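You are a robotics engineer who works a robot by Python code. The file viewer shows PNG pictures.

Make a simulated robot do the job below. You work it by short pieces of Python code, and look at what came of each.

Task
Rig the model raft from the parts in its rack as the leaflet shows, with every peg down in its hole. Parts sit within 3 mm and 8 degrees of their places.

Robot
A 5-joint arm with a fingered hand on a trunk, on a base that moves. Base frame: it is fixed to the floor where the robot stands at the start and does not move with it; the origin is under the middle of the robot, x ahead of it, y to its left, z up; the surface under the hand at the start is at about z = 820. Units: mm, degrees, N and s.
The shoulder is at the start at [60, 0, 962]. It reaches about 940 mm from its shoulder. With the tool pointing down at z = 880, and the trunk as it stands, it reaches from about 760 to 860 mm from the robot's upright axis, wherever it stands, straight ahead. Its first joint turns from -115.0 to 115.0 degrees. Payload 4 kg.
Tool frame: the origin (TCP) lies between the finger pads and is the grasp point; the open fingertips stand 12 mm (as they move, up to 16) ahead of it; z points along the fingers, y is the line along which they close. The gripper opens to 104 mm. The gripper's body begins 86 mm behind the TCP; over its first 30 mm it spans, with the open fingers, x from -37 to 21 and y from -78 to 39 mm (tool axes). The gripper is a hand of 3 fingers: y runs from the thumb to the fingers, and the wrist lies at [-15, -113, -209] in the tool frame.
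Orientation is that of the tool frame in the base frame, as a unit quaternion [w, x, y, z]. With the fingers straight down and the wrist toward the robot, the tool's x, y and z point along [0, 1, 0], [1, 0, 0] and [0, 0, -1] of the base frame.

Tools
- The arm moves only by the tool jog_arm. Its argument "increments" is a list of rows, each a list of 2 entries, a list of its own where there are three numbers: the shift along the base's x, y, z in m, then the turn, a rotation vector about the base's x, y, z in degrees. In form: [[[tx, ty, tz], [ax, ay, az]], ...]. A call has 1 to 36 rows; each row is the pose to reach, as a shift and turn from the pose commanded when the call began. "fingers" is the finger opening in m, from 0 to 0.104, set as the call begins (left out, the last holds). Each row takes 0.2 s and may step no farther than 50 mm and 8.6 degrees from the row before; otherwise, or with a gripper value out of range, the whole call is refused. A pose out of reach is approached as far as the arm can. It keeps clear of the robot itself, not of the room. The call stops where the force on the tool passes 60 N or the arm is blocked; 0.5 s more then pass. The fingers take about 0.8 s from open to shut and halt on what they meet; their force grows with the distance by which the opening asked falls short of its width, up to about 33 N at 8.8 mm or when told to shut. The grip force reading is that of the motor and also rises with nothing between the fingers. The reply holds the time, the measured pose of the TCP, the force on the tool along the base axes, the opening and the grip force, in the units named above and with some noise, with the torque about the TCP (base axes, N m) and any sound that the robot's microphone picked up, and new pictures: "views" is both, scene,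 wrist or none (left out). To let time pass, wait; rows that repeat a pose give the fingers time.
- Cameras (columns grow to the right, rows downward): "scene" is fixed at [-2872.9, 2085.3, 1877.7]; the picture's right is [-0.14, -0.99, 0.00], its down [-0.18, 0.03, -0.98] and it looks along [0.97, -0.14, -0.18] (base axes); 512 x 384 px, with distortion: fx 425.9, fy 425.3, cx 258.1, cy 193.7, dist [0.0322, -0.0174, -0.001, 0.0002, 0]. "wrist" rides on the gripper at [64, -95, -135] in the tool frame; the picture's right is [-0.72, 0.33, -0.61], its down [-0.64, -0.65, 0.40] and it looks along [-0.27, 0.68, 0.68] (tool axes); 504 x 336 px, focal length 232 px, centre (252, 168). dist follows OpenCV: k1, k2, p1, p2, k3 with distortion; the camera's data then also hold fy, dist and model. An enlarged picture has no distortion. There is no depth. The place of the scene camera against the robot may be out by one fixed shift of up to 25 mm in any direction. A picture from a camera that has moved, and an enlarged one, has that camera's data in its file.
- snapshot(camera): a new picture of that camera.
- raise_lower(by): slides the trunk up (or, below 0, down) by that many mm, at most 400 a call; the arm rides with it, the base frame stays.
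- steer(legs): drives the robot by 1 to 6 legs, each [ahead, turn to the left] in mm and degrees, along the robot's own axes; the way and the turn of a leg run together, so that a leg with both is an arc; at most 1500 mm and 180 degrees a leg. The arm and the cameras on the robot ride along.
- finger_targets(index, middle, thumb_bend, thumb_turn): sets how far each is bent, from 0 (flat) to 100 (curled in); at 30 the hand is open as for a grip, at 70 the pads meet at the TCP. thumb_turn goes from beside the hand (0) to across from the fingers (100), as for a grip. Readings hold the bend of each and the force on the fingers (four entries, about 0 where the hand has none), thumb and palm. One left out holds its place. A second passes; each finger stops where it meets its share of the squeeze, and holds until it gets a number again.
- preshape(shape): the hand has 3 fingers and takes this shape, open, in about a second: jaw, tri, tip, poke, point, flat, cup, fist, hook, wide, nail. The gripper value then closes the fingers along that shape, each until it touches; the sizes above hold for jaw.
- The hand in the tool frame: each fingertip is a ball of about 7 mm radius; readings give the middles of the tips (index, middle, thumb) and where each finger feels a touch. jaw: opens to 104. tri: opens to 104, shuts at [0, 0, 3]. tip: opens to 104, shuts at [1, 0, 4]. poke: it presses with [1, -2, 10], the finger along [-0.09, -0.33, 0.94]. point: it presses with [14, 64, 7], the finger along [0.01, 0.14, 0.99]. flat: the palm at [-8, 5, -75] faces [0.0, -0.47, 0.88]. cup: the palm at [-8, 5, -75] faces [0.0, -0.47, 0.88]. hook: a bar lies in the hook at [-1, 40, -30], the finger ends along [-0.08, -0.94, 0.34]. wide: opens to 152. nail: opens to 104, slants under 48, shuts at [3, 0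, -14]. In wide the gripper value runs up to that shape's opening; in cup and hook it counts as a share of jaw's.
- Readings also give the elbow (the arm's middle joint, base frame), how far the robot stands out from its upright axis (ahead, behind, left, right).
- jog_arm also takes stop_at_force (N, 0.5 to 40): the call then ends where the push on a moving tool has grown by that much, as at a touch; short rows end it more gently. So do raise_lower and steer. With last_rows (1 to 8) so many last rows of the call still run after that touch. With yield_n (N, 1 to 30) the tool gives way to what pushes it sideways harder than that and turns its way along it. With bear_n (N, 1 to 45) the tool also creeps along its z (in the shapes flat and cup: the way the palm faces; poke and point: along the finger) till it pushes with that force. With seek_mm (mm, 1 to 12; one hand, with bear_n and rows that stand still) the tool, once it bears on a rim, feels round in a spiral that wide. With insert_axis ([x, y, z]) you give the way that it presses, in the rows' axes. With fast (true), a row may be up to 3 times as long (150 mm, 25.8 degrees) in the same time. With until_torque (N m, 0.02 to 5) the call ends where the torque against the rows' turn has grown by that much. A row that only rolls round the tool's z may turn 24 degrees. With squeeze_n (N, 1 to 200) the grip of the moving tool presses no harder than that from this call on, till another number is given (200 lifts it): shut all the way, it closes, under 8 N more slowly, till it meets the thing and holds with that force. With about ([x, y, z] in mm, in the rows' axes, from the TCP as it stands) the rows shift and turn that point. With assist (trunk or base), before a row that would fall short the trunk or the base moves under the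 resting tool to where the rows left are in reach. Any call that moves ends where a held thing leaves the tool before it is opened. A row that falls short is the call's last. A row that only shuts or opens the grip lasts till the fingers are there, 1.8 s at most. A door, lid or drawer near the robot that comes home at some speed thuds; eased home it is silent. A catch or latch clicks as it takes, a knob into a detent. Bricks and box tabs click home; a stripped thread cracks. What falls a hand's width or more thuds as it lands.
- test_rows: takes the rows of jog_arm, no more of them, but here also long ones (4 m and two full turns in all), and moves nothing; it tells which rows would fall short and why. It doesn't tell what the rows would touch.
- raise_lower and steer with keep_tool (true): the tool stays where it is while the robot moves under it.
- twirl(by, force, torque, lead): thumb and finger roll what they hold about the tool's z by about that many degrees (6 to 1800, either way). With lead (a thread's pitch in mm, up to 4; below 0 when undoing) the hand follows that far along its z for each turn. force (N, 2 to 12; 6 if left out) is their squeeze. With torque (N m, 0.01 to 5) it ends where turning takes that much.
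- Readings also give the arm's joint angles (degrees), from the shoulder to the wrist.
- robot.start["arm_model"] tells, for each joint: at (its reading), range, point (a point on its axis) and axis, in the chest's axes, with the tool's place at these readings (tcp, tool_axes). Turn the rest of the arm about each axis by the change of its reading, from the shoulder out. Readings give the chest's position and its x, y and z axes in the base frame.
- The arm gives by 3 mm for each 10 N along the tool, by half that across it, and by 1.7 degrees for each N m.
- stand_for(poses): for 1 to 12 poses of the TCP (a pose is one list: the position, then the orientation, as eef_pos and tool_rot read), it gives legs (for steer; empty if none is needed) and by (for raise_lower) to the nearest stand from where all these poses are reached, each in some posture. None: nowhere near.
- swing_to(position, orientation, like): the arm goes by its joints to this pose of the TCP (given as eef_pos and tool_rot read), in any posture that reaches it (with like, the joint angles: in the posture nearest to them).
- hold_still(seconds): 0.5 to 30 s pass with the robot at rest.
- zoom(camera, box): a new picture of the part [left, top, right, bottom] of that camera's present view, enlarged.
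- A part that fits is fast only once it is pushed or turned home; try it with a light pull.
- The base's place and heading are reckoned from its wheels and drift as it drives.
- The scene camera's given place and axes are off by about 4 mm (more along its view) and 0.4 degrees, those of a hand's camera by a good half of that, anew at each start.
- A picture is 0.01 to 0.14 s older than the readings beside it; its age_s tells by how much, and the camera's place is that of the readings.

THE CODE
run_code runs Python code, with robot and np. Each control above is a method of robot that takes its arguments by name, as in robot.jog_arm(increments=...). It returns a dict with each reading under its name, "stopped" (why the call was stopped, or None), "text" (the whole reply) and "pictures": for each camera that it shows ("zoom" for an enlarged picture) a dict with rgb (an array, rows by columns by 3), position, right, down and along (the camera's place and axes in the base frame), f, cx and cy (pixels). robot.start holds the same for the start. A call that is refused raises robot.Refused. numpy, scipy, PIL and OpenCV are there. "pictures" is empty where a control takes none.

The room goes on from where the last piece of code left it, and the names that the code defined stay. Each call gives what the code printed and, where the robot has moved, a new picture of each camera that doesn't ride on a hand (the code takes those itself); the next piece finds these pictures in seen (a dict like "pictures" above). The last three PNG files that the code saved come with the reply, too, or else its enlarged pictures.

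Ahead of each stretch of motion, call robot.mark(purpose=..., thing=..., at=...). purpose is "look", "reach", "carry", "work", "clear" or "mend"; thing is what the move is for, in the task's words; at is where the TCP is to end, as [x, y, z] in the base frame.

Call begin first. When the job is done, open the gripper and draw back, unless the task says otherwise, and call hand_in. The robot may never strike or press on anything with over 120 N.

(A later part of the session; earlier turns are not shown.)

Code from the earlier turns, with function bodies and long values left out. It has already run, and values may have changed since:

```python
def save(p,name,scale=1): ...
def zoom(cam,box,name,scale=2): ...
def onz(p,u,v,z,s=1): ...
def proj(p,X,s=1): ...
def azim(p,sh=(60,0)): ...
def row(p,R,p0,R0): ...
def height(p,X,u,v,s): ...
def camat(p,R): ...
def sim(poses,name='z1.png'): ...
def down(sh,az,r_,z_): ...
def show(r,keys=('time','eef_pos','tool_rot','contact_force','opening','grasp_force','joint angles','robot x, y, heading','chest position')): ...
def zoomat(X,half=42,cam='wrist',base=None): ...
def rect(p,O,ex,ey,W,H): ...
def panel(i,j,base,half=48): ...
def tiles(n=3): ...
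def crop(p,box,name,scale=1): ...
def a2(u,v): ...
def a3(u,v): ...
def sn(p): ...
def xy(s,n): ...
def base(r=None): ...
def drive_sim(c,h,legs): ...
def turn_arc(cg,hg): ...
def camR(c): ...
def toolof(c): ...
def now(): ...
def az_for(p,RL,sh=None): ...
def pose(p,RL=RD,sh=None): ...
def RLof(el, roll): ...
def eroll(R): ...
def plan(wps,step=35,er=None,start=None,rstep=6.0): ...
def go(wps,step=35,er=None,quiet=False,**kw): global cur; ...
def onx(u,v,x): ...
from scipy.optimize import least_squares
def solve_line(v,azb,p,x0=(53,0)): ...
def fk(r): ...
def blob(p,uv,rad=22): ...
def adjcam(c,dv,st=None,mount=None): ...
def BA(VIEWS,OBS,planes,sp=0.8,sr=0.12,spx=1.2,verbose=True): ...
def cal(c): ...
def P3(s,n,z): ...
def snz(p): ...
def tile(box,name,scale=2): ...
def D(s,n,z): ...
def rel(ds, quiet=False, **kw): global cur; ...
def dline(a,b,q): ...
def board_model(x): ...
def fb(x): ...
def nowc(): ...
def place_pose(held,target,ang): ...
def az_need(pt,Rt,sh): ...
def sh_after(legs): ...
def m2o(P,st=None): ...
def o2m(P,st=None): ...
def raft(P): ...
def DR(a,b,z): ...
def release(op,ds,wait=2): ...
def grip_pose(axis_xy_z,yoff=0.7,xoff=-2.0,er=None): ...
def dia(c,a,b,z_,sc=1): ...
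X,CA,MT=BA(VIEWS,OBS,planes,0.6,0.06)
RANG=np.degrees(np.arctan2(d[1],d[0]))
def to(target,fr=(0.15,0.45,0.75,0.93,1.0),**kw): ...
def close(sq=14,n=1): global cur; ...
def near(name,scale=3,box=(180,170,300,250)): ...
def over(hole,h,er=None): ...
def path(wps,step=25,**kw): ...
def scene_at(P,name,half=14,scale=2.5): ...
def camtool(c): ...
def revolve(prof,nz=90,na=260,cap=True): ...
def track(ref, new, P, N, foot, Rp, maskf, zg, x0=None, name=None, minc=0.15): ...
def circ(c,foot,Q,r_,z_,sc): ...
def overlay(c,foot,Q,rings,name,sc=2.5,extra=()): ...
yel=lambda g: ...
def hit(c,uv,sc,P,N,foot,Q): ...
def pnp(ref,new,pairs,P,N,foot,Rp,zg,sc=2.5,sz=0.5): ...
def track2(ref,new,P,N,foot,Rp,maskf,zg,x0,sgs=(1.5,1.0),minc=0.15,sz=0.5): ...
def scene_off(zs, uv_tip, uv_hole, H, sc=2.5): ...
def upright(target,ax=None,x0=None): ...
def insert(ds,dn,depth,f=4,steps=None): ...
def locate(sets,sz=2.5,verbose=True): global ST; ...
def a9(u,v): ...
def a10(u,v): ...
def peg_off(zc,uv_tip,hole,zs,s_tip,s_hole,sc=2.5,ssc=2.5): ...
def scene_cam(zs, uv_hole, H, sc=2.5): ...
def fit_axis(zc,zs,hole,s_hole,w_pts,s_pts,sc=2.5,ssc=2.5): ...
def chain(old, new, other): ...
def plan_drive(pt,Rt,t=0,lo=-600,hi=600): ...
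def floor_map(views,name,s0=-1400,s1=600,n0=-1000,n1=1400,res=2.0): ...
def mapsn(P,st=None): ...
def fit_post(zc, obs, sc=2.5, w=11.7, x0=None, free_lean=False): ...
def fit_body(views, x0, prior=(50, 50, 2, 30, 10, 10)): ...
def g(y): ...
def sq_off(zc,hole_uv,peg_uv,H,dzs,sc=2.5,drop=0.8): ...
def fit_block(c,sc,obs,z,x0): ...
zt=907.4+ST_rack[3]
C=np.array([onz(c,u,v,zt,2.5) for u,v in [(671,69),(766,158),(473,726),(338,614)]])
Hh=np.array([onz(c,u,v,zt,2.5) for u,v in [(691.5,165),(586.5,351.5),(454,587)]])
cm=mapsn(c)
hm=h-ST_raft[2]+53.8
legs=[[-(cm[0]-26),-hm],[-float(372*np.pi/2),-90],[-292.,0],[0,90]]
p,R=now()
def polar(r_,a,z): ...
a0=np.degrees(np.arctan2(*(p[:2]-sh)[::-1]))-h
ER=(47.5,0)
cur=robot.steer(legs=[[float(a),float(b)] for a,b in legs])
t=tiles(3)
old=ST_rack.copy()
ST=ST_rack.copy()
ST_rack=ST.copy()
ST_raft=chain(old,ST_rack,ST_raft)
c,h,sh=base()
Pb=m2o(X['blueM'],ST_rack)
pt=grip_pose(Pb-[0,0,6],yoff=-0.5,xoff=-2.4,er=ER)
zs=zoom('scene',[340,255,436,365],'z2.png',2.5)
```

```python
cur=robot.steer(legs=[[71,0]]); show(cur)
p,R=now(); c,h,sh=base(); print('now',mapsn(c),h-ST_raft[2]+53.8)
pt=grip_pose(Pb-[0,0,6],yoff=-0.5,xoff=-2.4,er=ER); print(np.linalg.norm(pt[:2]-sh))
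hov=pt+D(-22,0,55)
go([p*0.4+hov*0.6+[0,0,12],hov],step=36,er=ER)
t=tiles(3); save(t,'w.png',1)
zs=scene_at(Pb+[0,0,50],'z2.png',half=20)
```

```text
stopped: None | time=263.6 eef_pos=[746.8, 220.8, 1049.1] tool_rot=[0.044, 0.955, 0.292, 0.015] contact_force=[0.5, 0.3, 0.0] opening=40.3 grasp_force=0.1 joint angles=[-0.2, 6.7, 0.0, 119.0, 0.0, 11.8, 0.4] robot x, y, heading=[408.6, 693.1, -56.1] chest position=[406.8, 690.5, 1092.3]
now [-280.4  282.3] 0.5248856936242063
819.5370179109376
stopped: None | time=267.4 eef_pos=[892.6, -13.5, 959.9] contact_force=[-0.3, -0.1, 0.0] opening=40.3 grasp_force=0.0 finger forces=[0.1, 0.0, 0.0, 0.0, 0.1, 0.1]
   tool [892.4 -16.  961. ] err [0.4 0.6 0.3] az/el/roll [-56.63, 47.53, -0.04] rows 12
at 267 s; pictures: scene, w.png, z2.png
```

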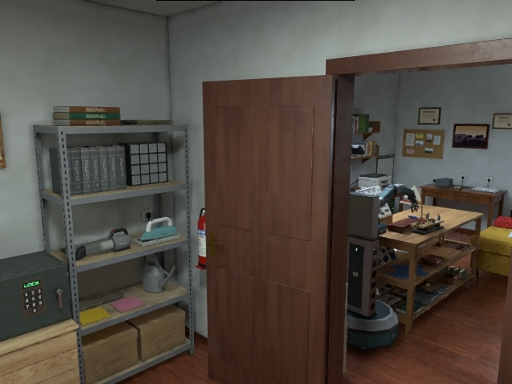

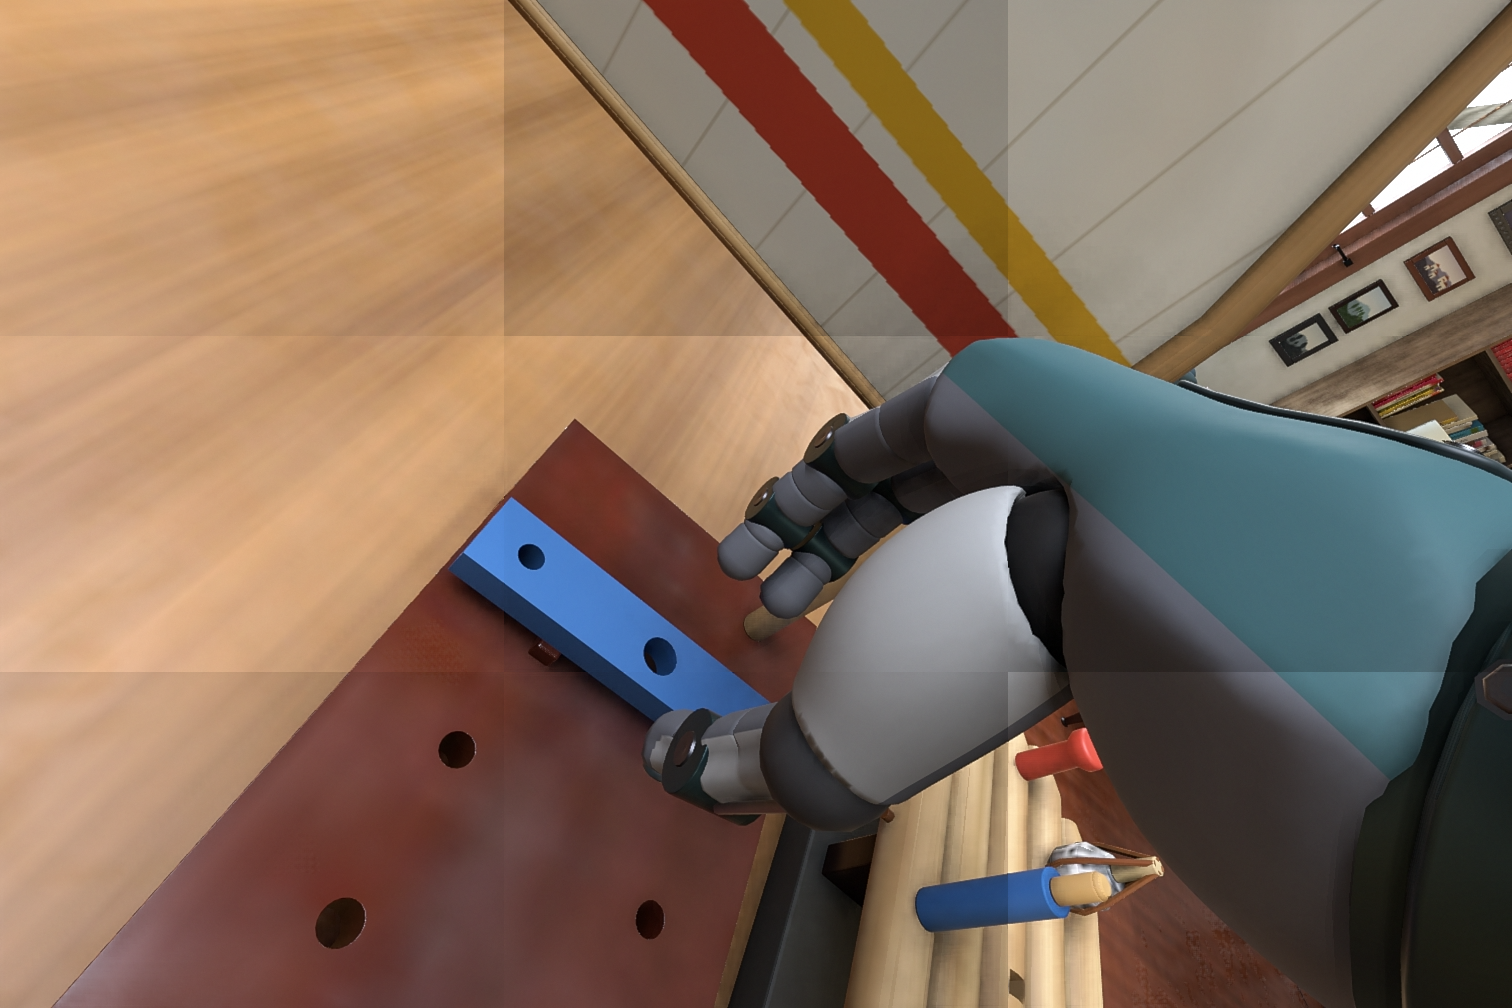

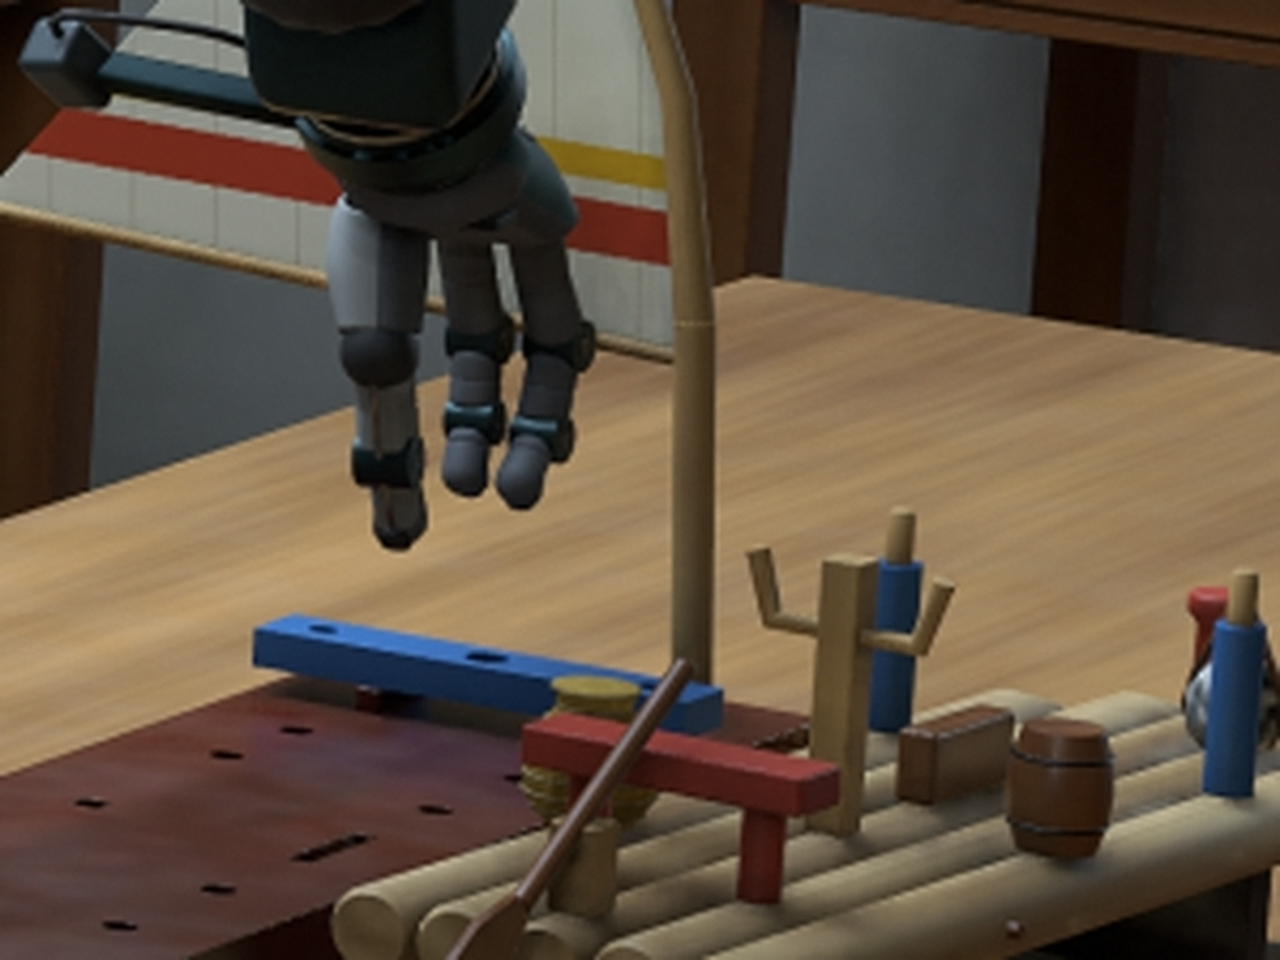

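```python
old=ST_rack.copy(); ST=ST_rack.copy()
X['rPostA']=np.r_[X['postATop'][:2],887.2]; X['rPostB']=np.r_[X['postBTop'][:2],887.2]
locate([(t,{'rBollard':(650,919.5),'rPostA':(340.5,923),'rPostB':(457,749),'blueF':(531.5,556.5),'blueM':(660,656),'blueC3':(512,497),'blueC4':(463,552)},1)]); ST_rack=ST.copy(); ST_raft=chain(old,ST_rack,ST_raft)
zt=907.4+ST[3]; Pb=onz(cal(t),660,656,zt); Pf=onz(cal(t),531.5,556.5,zt); d=Pf-Pb; print(snz(Pb),np.linalg.norm(d),np.degrees(np.arctan2(d[1],d[0]))-90)
pt=grip_pose(Pb-[0,0,5.8],yoff=-0.6,xoff=-2.0,er=ER); p,R=now(); print(snz(pt)-snz(p),np.linalg.norm(pt[:2]-base()[2]))
robot.mark(purpose='reach',thing='blue bench',at=[float(x) for x in pt])
d=pt-p
rel([np.r_[d[:2]*a,d[2]*b] for a,b in ((0.15,0.12),(0.5,0.35),(0.85,0.55),(1,0.7),(1,0.82),(1,0.92),(1,1),(1,1))],stop_at_force=4)
zc=near('z1.png',2.5,box=(160,130,310,250)); print(cur['fingertips'],cur['bend'],cur['joint angles'])
zs=scene_at(Pb+[0,0,30],'z2.png',half=8)
```

```text
stand [-10.96, -38.47, -2.26, -1.2] {'rBollard': [0.5, -3.4], 'rPostA': [-3.4, 0.1], 'rPostB': [-4.0, -0.1], 'blueF': [1.1, -0.2], 'blueM': [1.6, -0.9], 'blueC3': [-0.9, 1.1], 'blueC4': [6.9, 2.0]}
[632.2 262.4 906.2] 51.574742127101054 -56.494199151477176
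[ 22.1  -4.3 -56.9] 819.685716169724
stopped: None | time=270.3 contact_force=[0.2, 0.4, -0.7] opening=40.3 grasp_force=0.1 finger forces=[0.0, 0.0, 0.0, 0.1, 0.0, 0.0]
   tool snz [632.4 265.5 904.8] moved [ 21.9  -3.1 -56.2] az/el/roll [-56.73, 47.57, -0.0]
[[5.6, 27.5, 4.5], [-11.0, 27.9, 3.8], [-0.4, -27.6, 3.3]] [55.0, 55.0, 54.0, 100.0] [0.8, 71.7, 0.0, 34.3, 0.0, 31.5, 0.0]
at 270 s; pictures: scene, z1.png, z2.png
```

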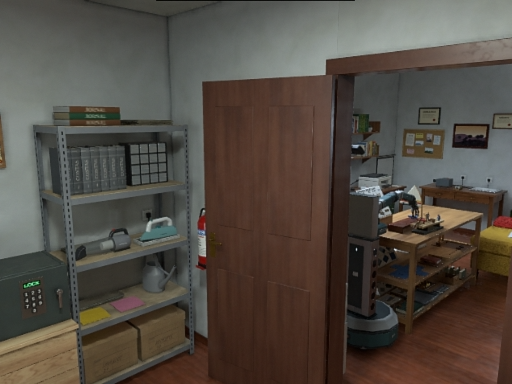

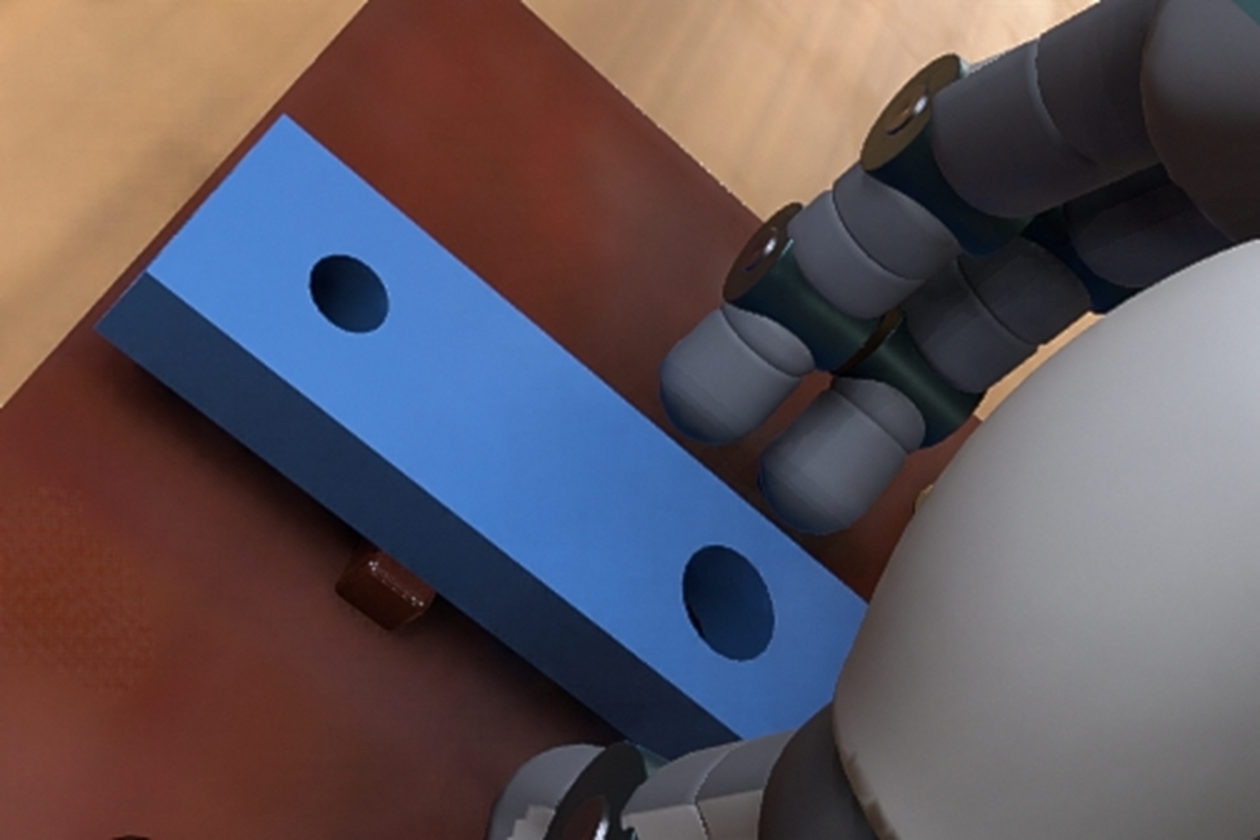

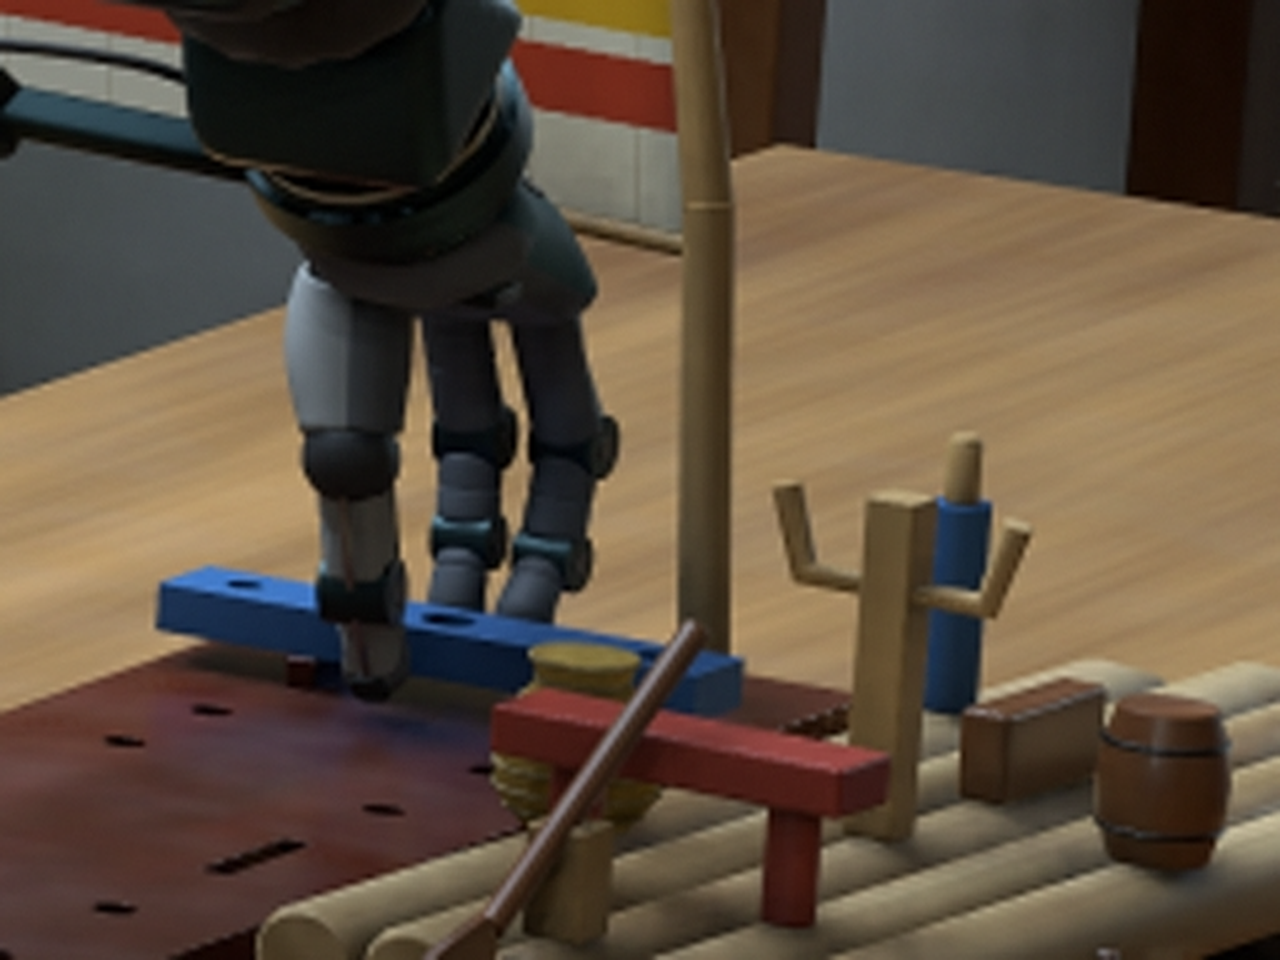

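```python
BM=[(0,0,0),(0,51.8,0),(13,67.6,0),(-13,67.6,0),(-13,67.6,-12)]
x,Rb=fit_body([(cal(zc),2.5,list(zip(BM,[(728.5,602.5),(349,294),(283,113),(146,271),(94,327)])),2)],np.r_[Pb,-56.4,0,0],prior=(50,50,3,3,.4,.4))
p,R=toolof(zc); mid=x[:3]-[0,0,6]; print('middle in tool',R.T@(mid-p))
for q in cur['fingertips']: print('tip in bench frame',Rb.T@(p+R@np.array(q)-x[:3]))
```

```text
foot [631.8 261.9 905.6] heading -56.6 lean s,n [-0.  -0.1] +- [0.2 0.3 0.5 0.3 0.4 0.3] res [-0.1 -0.3 -0.  -0.7  1.   0.4 -0.1 -0.4 -0.7  1. ]
middle in tool [-3.7 -0.9  5.1]
tip in bench frame [28.2  9.2 -2.8]
tip in bench frame [28.5 -7.4 -2. ]
tip in bench frame [-26.8   3.4  -6.7]
at 270 s; pictures: none, as the robot has not moved
```

```python
rel([D(-0.4,-1.5,-1.4)]*2,fingers=0.032,squeeze_n=11)
cur=robot.finger_targets(index=63.6,middle=63.6,thumb_bend=62.8); show(cur,('time','contact_force','opening','grasp_force','finger forces','fingertips','bend'))
zc=near('z1.png',2.5,box=(160,130,310,250))
```

```text
stopped: None | time=271.2 contact_force=[0.6, 0.0, -0.4] opening=33.4 grasp_force=0.2 finger forces=[0.0, 0.0, 0.0, 0.0, 0.0, 0.0]
   tool snz [632.9 263.  903. ] moved [ 0.5 -2.5 -1.8] az/el/roll [-57.02, 47.61, -0.33]
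stopped: None | time=272.3 contact_force=[-0.4, -0.6, -0.3] opening=22.9 grasp_force=4.8 finger forces=[2.2, 3.0, 0.0, 0.1, 5.2, 0.0] fingertips=[[5.5, 16.8, 3.7], [-10.7, 15.0, 3.8], [1.2, -21.6, 3.1]] bend=[63.0, 64.0, 60.0, 100.0]
at 272 s; pictures: scene, z1.png
```

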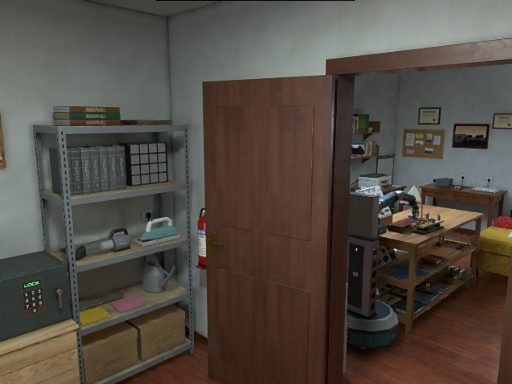

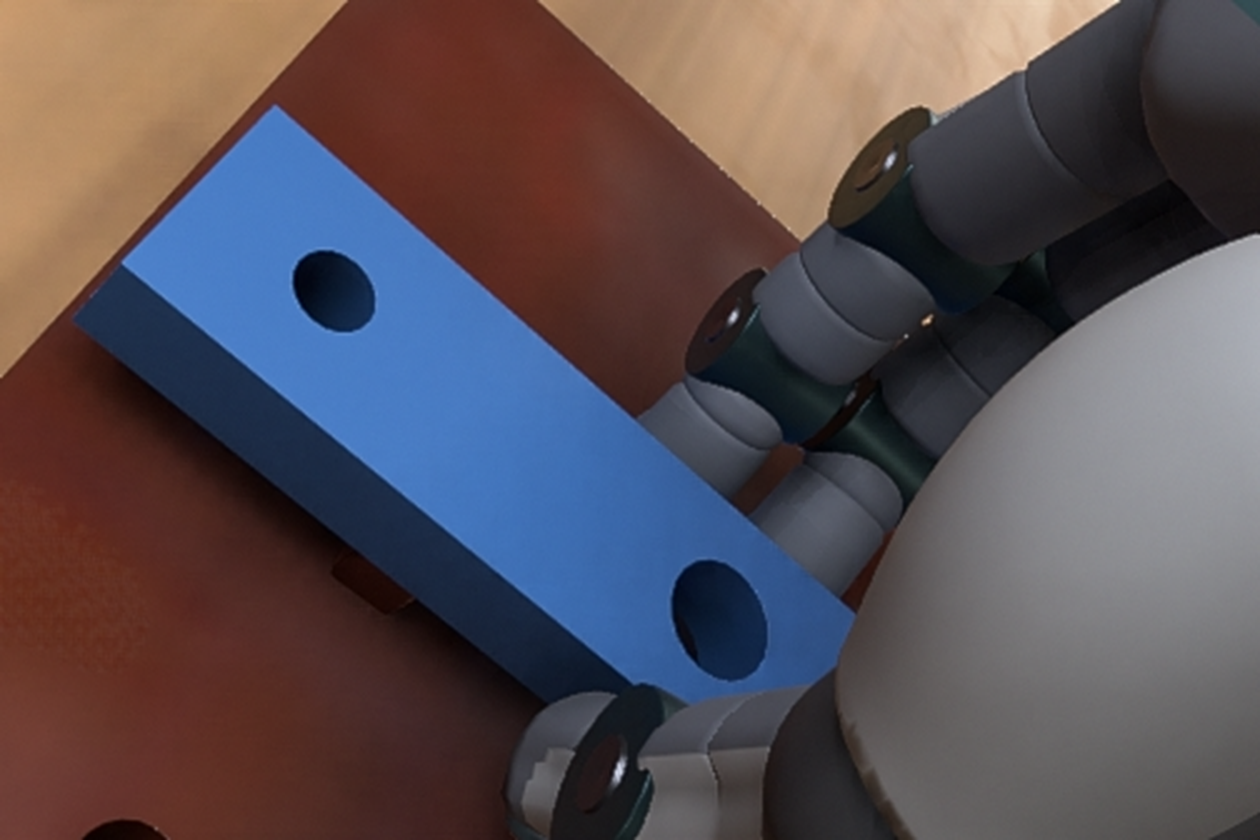

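```python
robot.mark(purpose='carry',thing='blue bench',at=[float(x) for x in m2o(X['hMast'],ST_raft)+[0,0,59]])
rel([D(0,0,2),D(-1,0,7),D(-3,0,13),D(-4,0,15)],stop_at_force=4)
zc=near('z1.png',2.5,box=(160,130,310,250)); print(cur['fingertips'],cur['bend'])
zs=scene_at(Pb+[0,0,30],'z2.png',half=8)
```

```text
stopped: None | time=273.5 contact_force=[-0.4, -0.2, 0.2] opening=22.8 grasp_force=5.8 finger forces=[2.2, 3.5, 0.0, 0.0, 5.7, 0.0]
   tool snz [629.2 262.3 917.3] moved [-3.7 -0.8 14.4] az/el/roll [-57.02, 47.39, -0.24]
[[6.2, 18.0, 4.2], [-11.1, 17.3, 4.4], [1.7, -20.7, 3.4]] [62.0, 63.0, 62.0, 100.0]
at 274 s; pictures: scene, z1.png, z2.png
```

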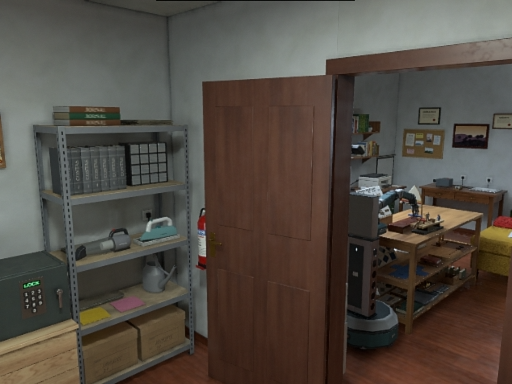

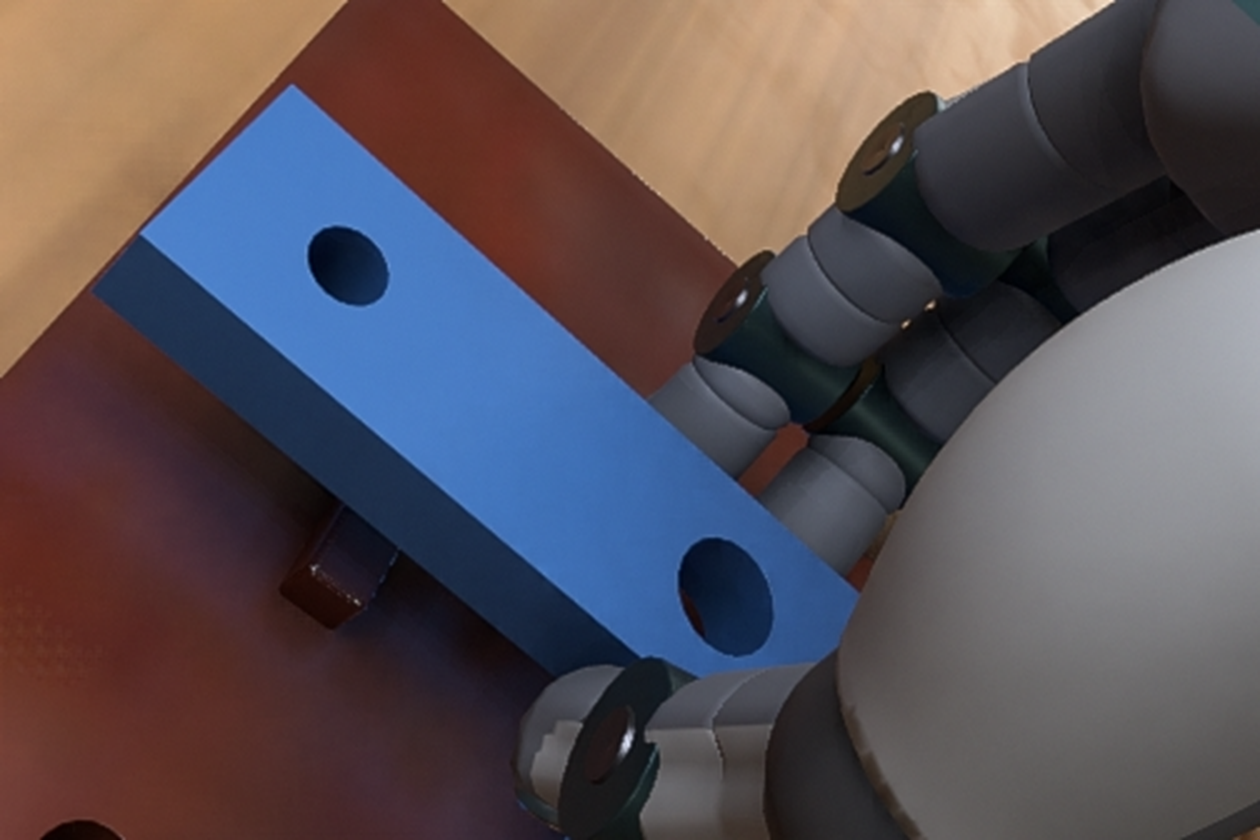

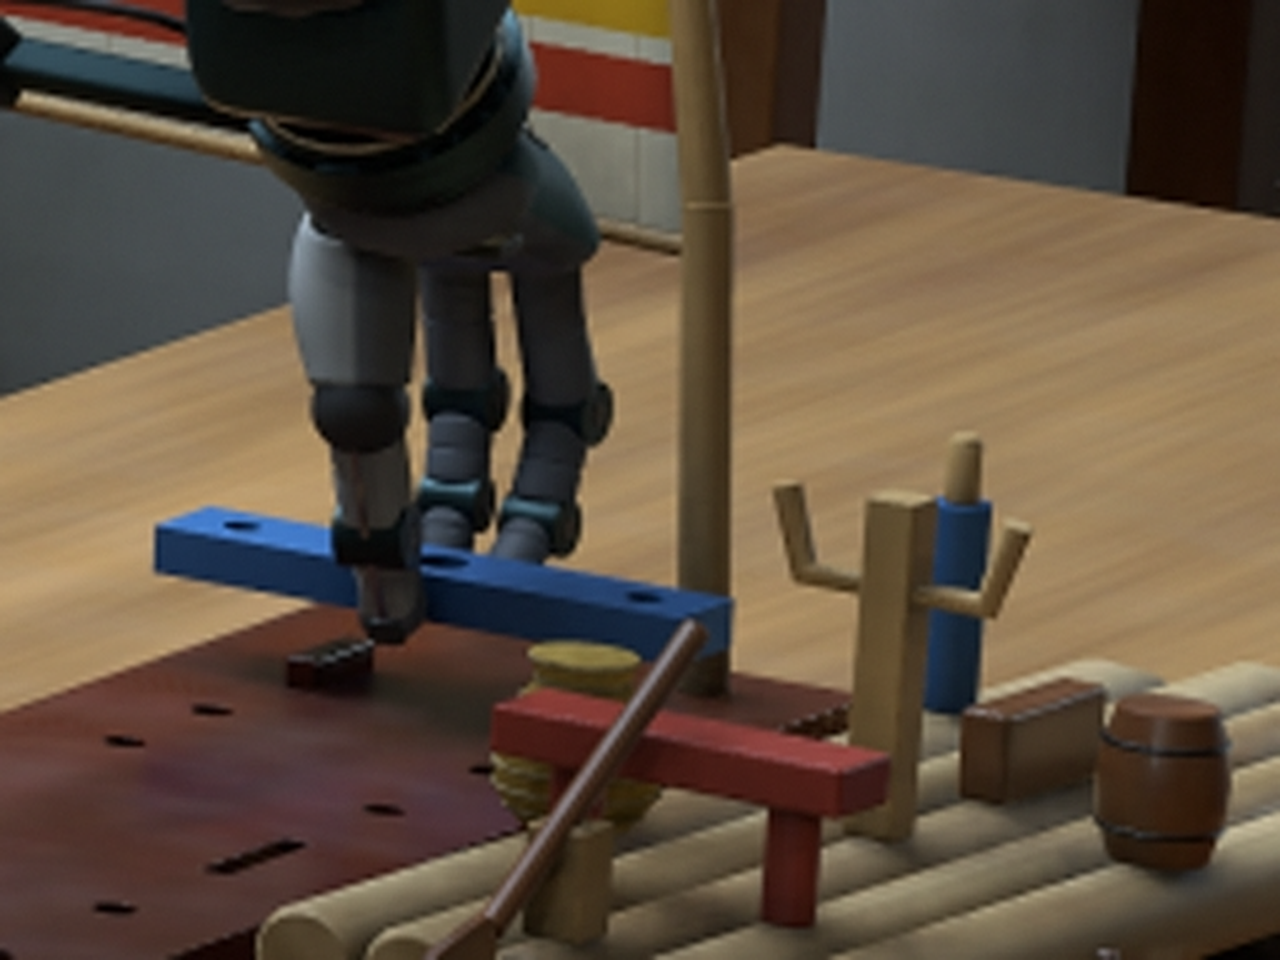

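```python
p,R=toolof(zc)
x,Rb=fit_body([(cal(zc),2.5,list(zip(BM,[(725.5,596.5),(348,265.5),(292,83),(139,232),(92,291)])),2)],np.r_[p[:2],p[2]+2.5,-58,0,0],prior=(50,50,2,5,3,0.5))
held=dict(p=R.T@(x[:3]-p),R=R.T@Rb,ax=R.T@Rb[:,2]); print(held['p'],eroll(R))
tgt=m2o(X['hMast'],ST_raft)+[0,0,49.5+12]
pt,Rt=place_pose(held,tgt+[0,0,20],RANG+ST_raft[2]); print(snz(pt),eroll(Rt))
c,h,sh=base(); print('now',mapsn(c),h-ST_raft[2]+53.8,'az need here',az_need(pt,Rt,sh))
def sidestep(x,back=225): return [[-back,0],[x[0],-x[1]],[x[0],x[1]]]
def res(x,rr=792):
    s_,c_,h_=sh_after(sidestep(x)); return [az_need(pt,Rt,s_)*14,np.linalg.norm(pt[:2]-s_)-rr]
s=least_squares(res,[130,60]); print(s.x,s.fun)
for i in range(1,4):
    s_,c_,h_=sh_after(sidestep(s.x)[:i]); print(mapsn(c_),h_-ST_raft[2]+53.8)
```

```text
foot [626.9 260.7 920.7] heading -59.3 lean s,n [-1.9  0.2] +- [0.2 0.3 0.4 0.3 0.8 0.4] res [-0.2 -0.3  0.2 -0.4  0.7  0.3  0.6  0.3 -1.3  0.1]
[-1.7 -1.9 -3.6] (np.float64(-57.01512259388474), np.float64(47.39374169019001), -0.23713415781020852)
[605.5  82.2 986.8] (np.float64(-57.54151728185403), np.float64(49.28352740637274), -0.07601307374990464)
now [-280.9  285.9] 0.5209461180900945 az need here -12.140031556190152
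[155.2  73.3] [-0. -0.]
[-505.9  283.8] 0.5209461180900945
[-388.9  198.4] -72.78282459842069
[-272.   113.1] 0.5209461180900874
at 274 s; pictures: none, as the robot has not moved
```

```python
def sidestep(x,back=240): return [[-back,0],[float(x[0]),-float(x[1])],[float(x[0]),float(x[1])]]
s=least_squares(lambda x:res(x,842),[130,60]); legs=sidestep(s.x); print(legs)
for i in range(1,4):
    s_,c_,h_=sh_after(legs[:i]); print(mapsn(c_),h_-ST_raft[2]+53.8)
er=eroll(Rt)[1:]; p,R=now()
hi=polar(560,0.5,1035)
go([p+D(-35,0,30),p*0.45+hi*0.55+[0,0,35],hi],step=34,er=er)
cur=robot.steer(legs=legs); show(cur)
t=tiles(3); save(t,'w.png',1)
X['pinA']=X['hPostA']+[0,0,65]; X['pinB']=X['hPostB']+[0,0,65]
print({k:np.round(proj(cal(t),m2o(X[k],ST_raft))).tolist() for k in ['hMast','pinA','pinB']})
print({k:np.round(proj(cal(t),m2o(X[k],ST_rack))).tolist() for k in ['rOar','rCross','rBasket','rBarrel','rBollard','rAnchor','rPostA','rPostB']})
```

```text
[[-240, 0], [142.58663842474095, -81.97194240213535], [142.58663842474095, 81.97194240213535]]
[-520.9  283.7] 0.5209461180900945
[-421.4  198.9] -81.45099628404527
[-322.  114.] 0.5209461180900874
stopped: None | time=276.5 eef_pos=[758.7, 181.9, 1034.4] contact_force=[-0.8, -1.0, -0.8] opening=22.8 grasp_force=6.3 finger forces=[2.2, 3.3, 0.0, 0.0, 5.6, 0.0]
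   tool [ 758.8  179.4 1035.7] err [ 0.7 -0.4  0.7] az/el/roll [-56.94, 49.1, 0.18] rows 12
stopped: None | time=285.4 eef_pos=[591.0, 121.1, 1033.1] tool_rot=[0.031, 0.958, 0.283, 0.01] contact_force=[-0.6, -0.1, 0.4] opening=22.0 grasp_force=5.2 joint angles=[1.0, 14.4, 0.0, 110.9, 0.0, 14.0, 0.2] robot x, y, heading=[241.2, 632.0, -56.1] chest position=[238.6, 632.1, 1090.8]
{'hMast': [759.0, 384.0], 'pinA': [768.0, 259.0], 'pinB': [885.0, 385.0]}
{'rOar': [262.0, 255.0], 'rCross': [-79.0, 419.0], 'rBasket': [299.0, 464.0], 'rBarrel': [490.0, 314.0], 'rBollard': [541.0, 273.0], 'rAnchor': [164.0, 571.0], 'rPostA': [391.0, 195.0], 'rPostB': [442.0, 170.0]}
at 285 s; pictures: scene, w.png
```

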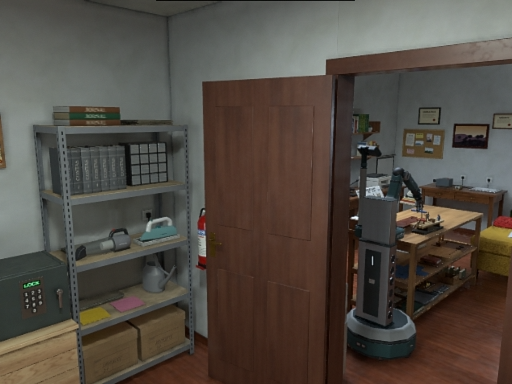

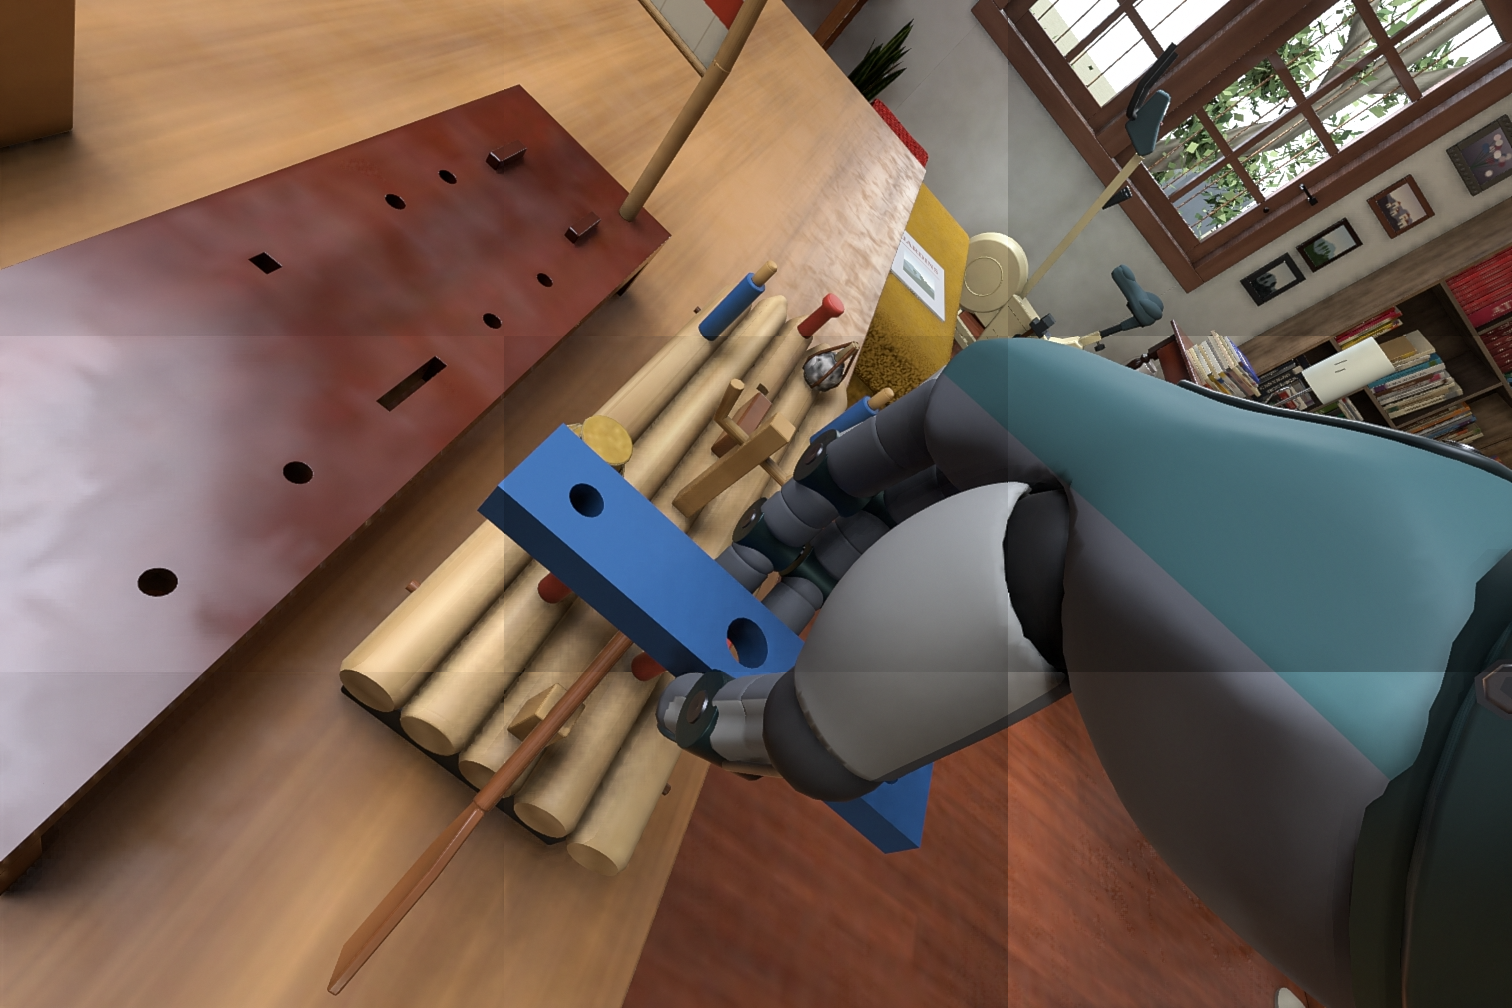

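```python
old=ST_rack.copy(); ST=ST_rack.copy()
locate([(t,{'rOar':(265,263),'rBasket':(297.7,472.3),'rBarrel':(492.3,320.7),'rBollard':(544.7,280),'rAnchor':(157.7,582),'rPostA':(395.3,201.3),'rPostB':(448,177)},1)]); ST_rack=ST.copy(); ST_raft=chain(old,ST_rack,ST_raft); print(ST_raft)
ST=ST_raft.copy(); locate([(t,{'pinA':(772,266),'pinB':(889,392),'hMast':(762.5,390)},1)],sz=1)
zc=near('z1.png',2.5,box=(160,130,310,250)); ze=near('z3.png',2.5,box=(270,245,330,290))
p,R=toolof(zc); zs=scene_at(p,'z2.png',half=8)
```

```text
stand [-16.94, -36.05, -2.98, -0.02] {'rOar': [-1.2, -1.8], 'rBasket': [-0.5, 0.3], 'rBarrel': [1.1, 1.3], 'rBollard': [1.2, 0.4], 'rAnchor': [0.7, -0.5], 'rPostA': [-0.3, 0.4], 'rPostB': [-0.7, -0.1]}
[-10.1 -34.7  -3.4  -0. ]
stand [-9.68, -35.77, -2.65, -0.38] {'pinA': [-0.3, -0.5], 'pinB': [0.1, -0.1], 'hMast': [0.4, 0.6]}
at 285 s; pictures: z1.png, z3.png, z2.png
```

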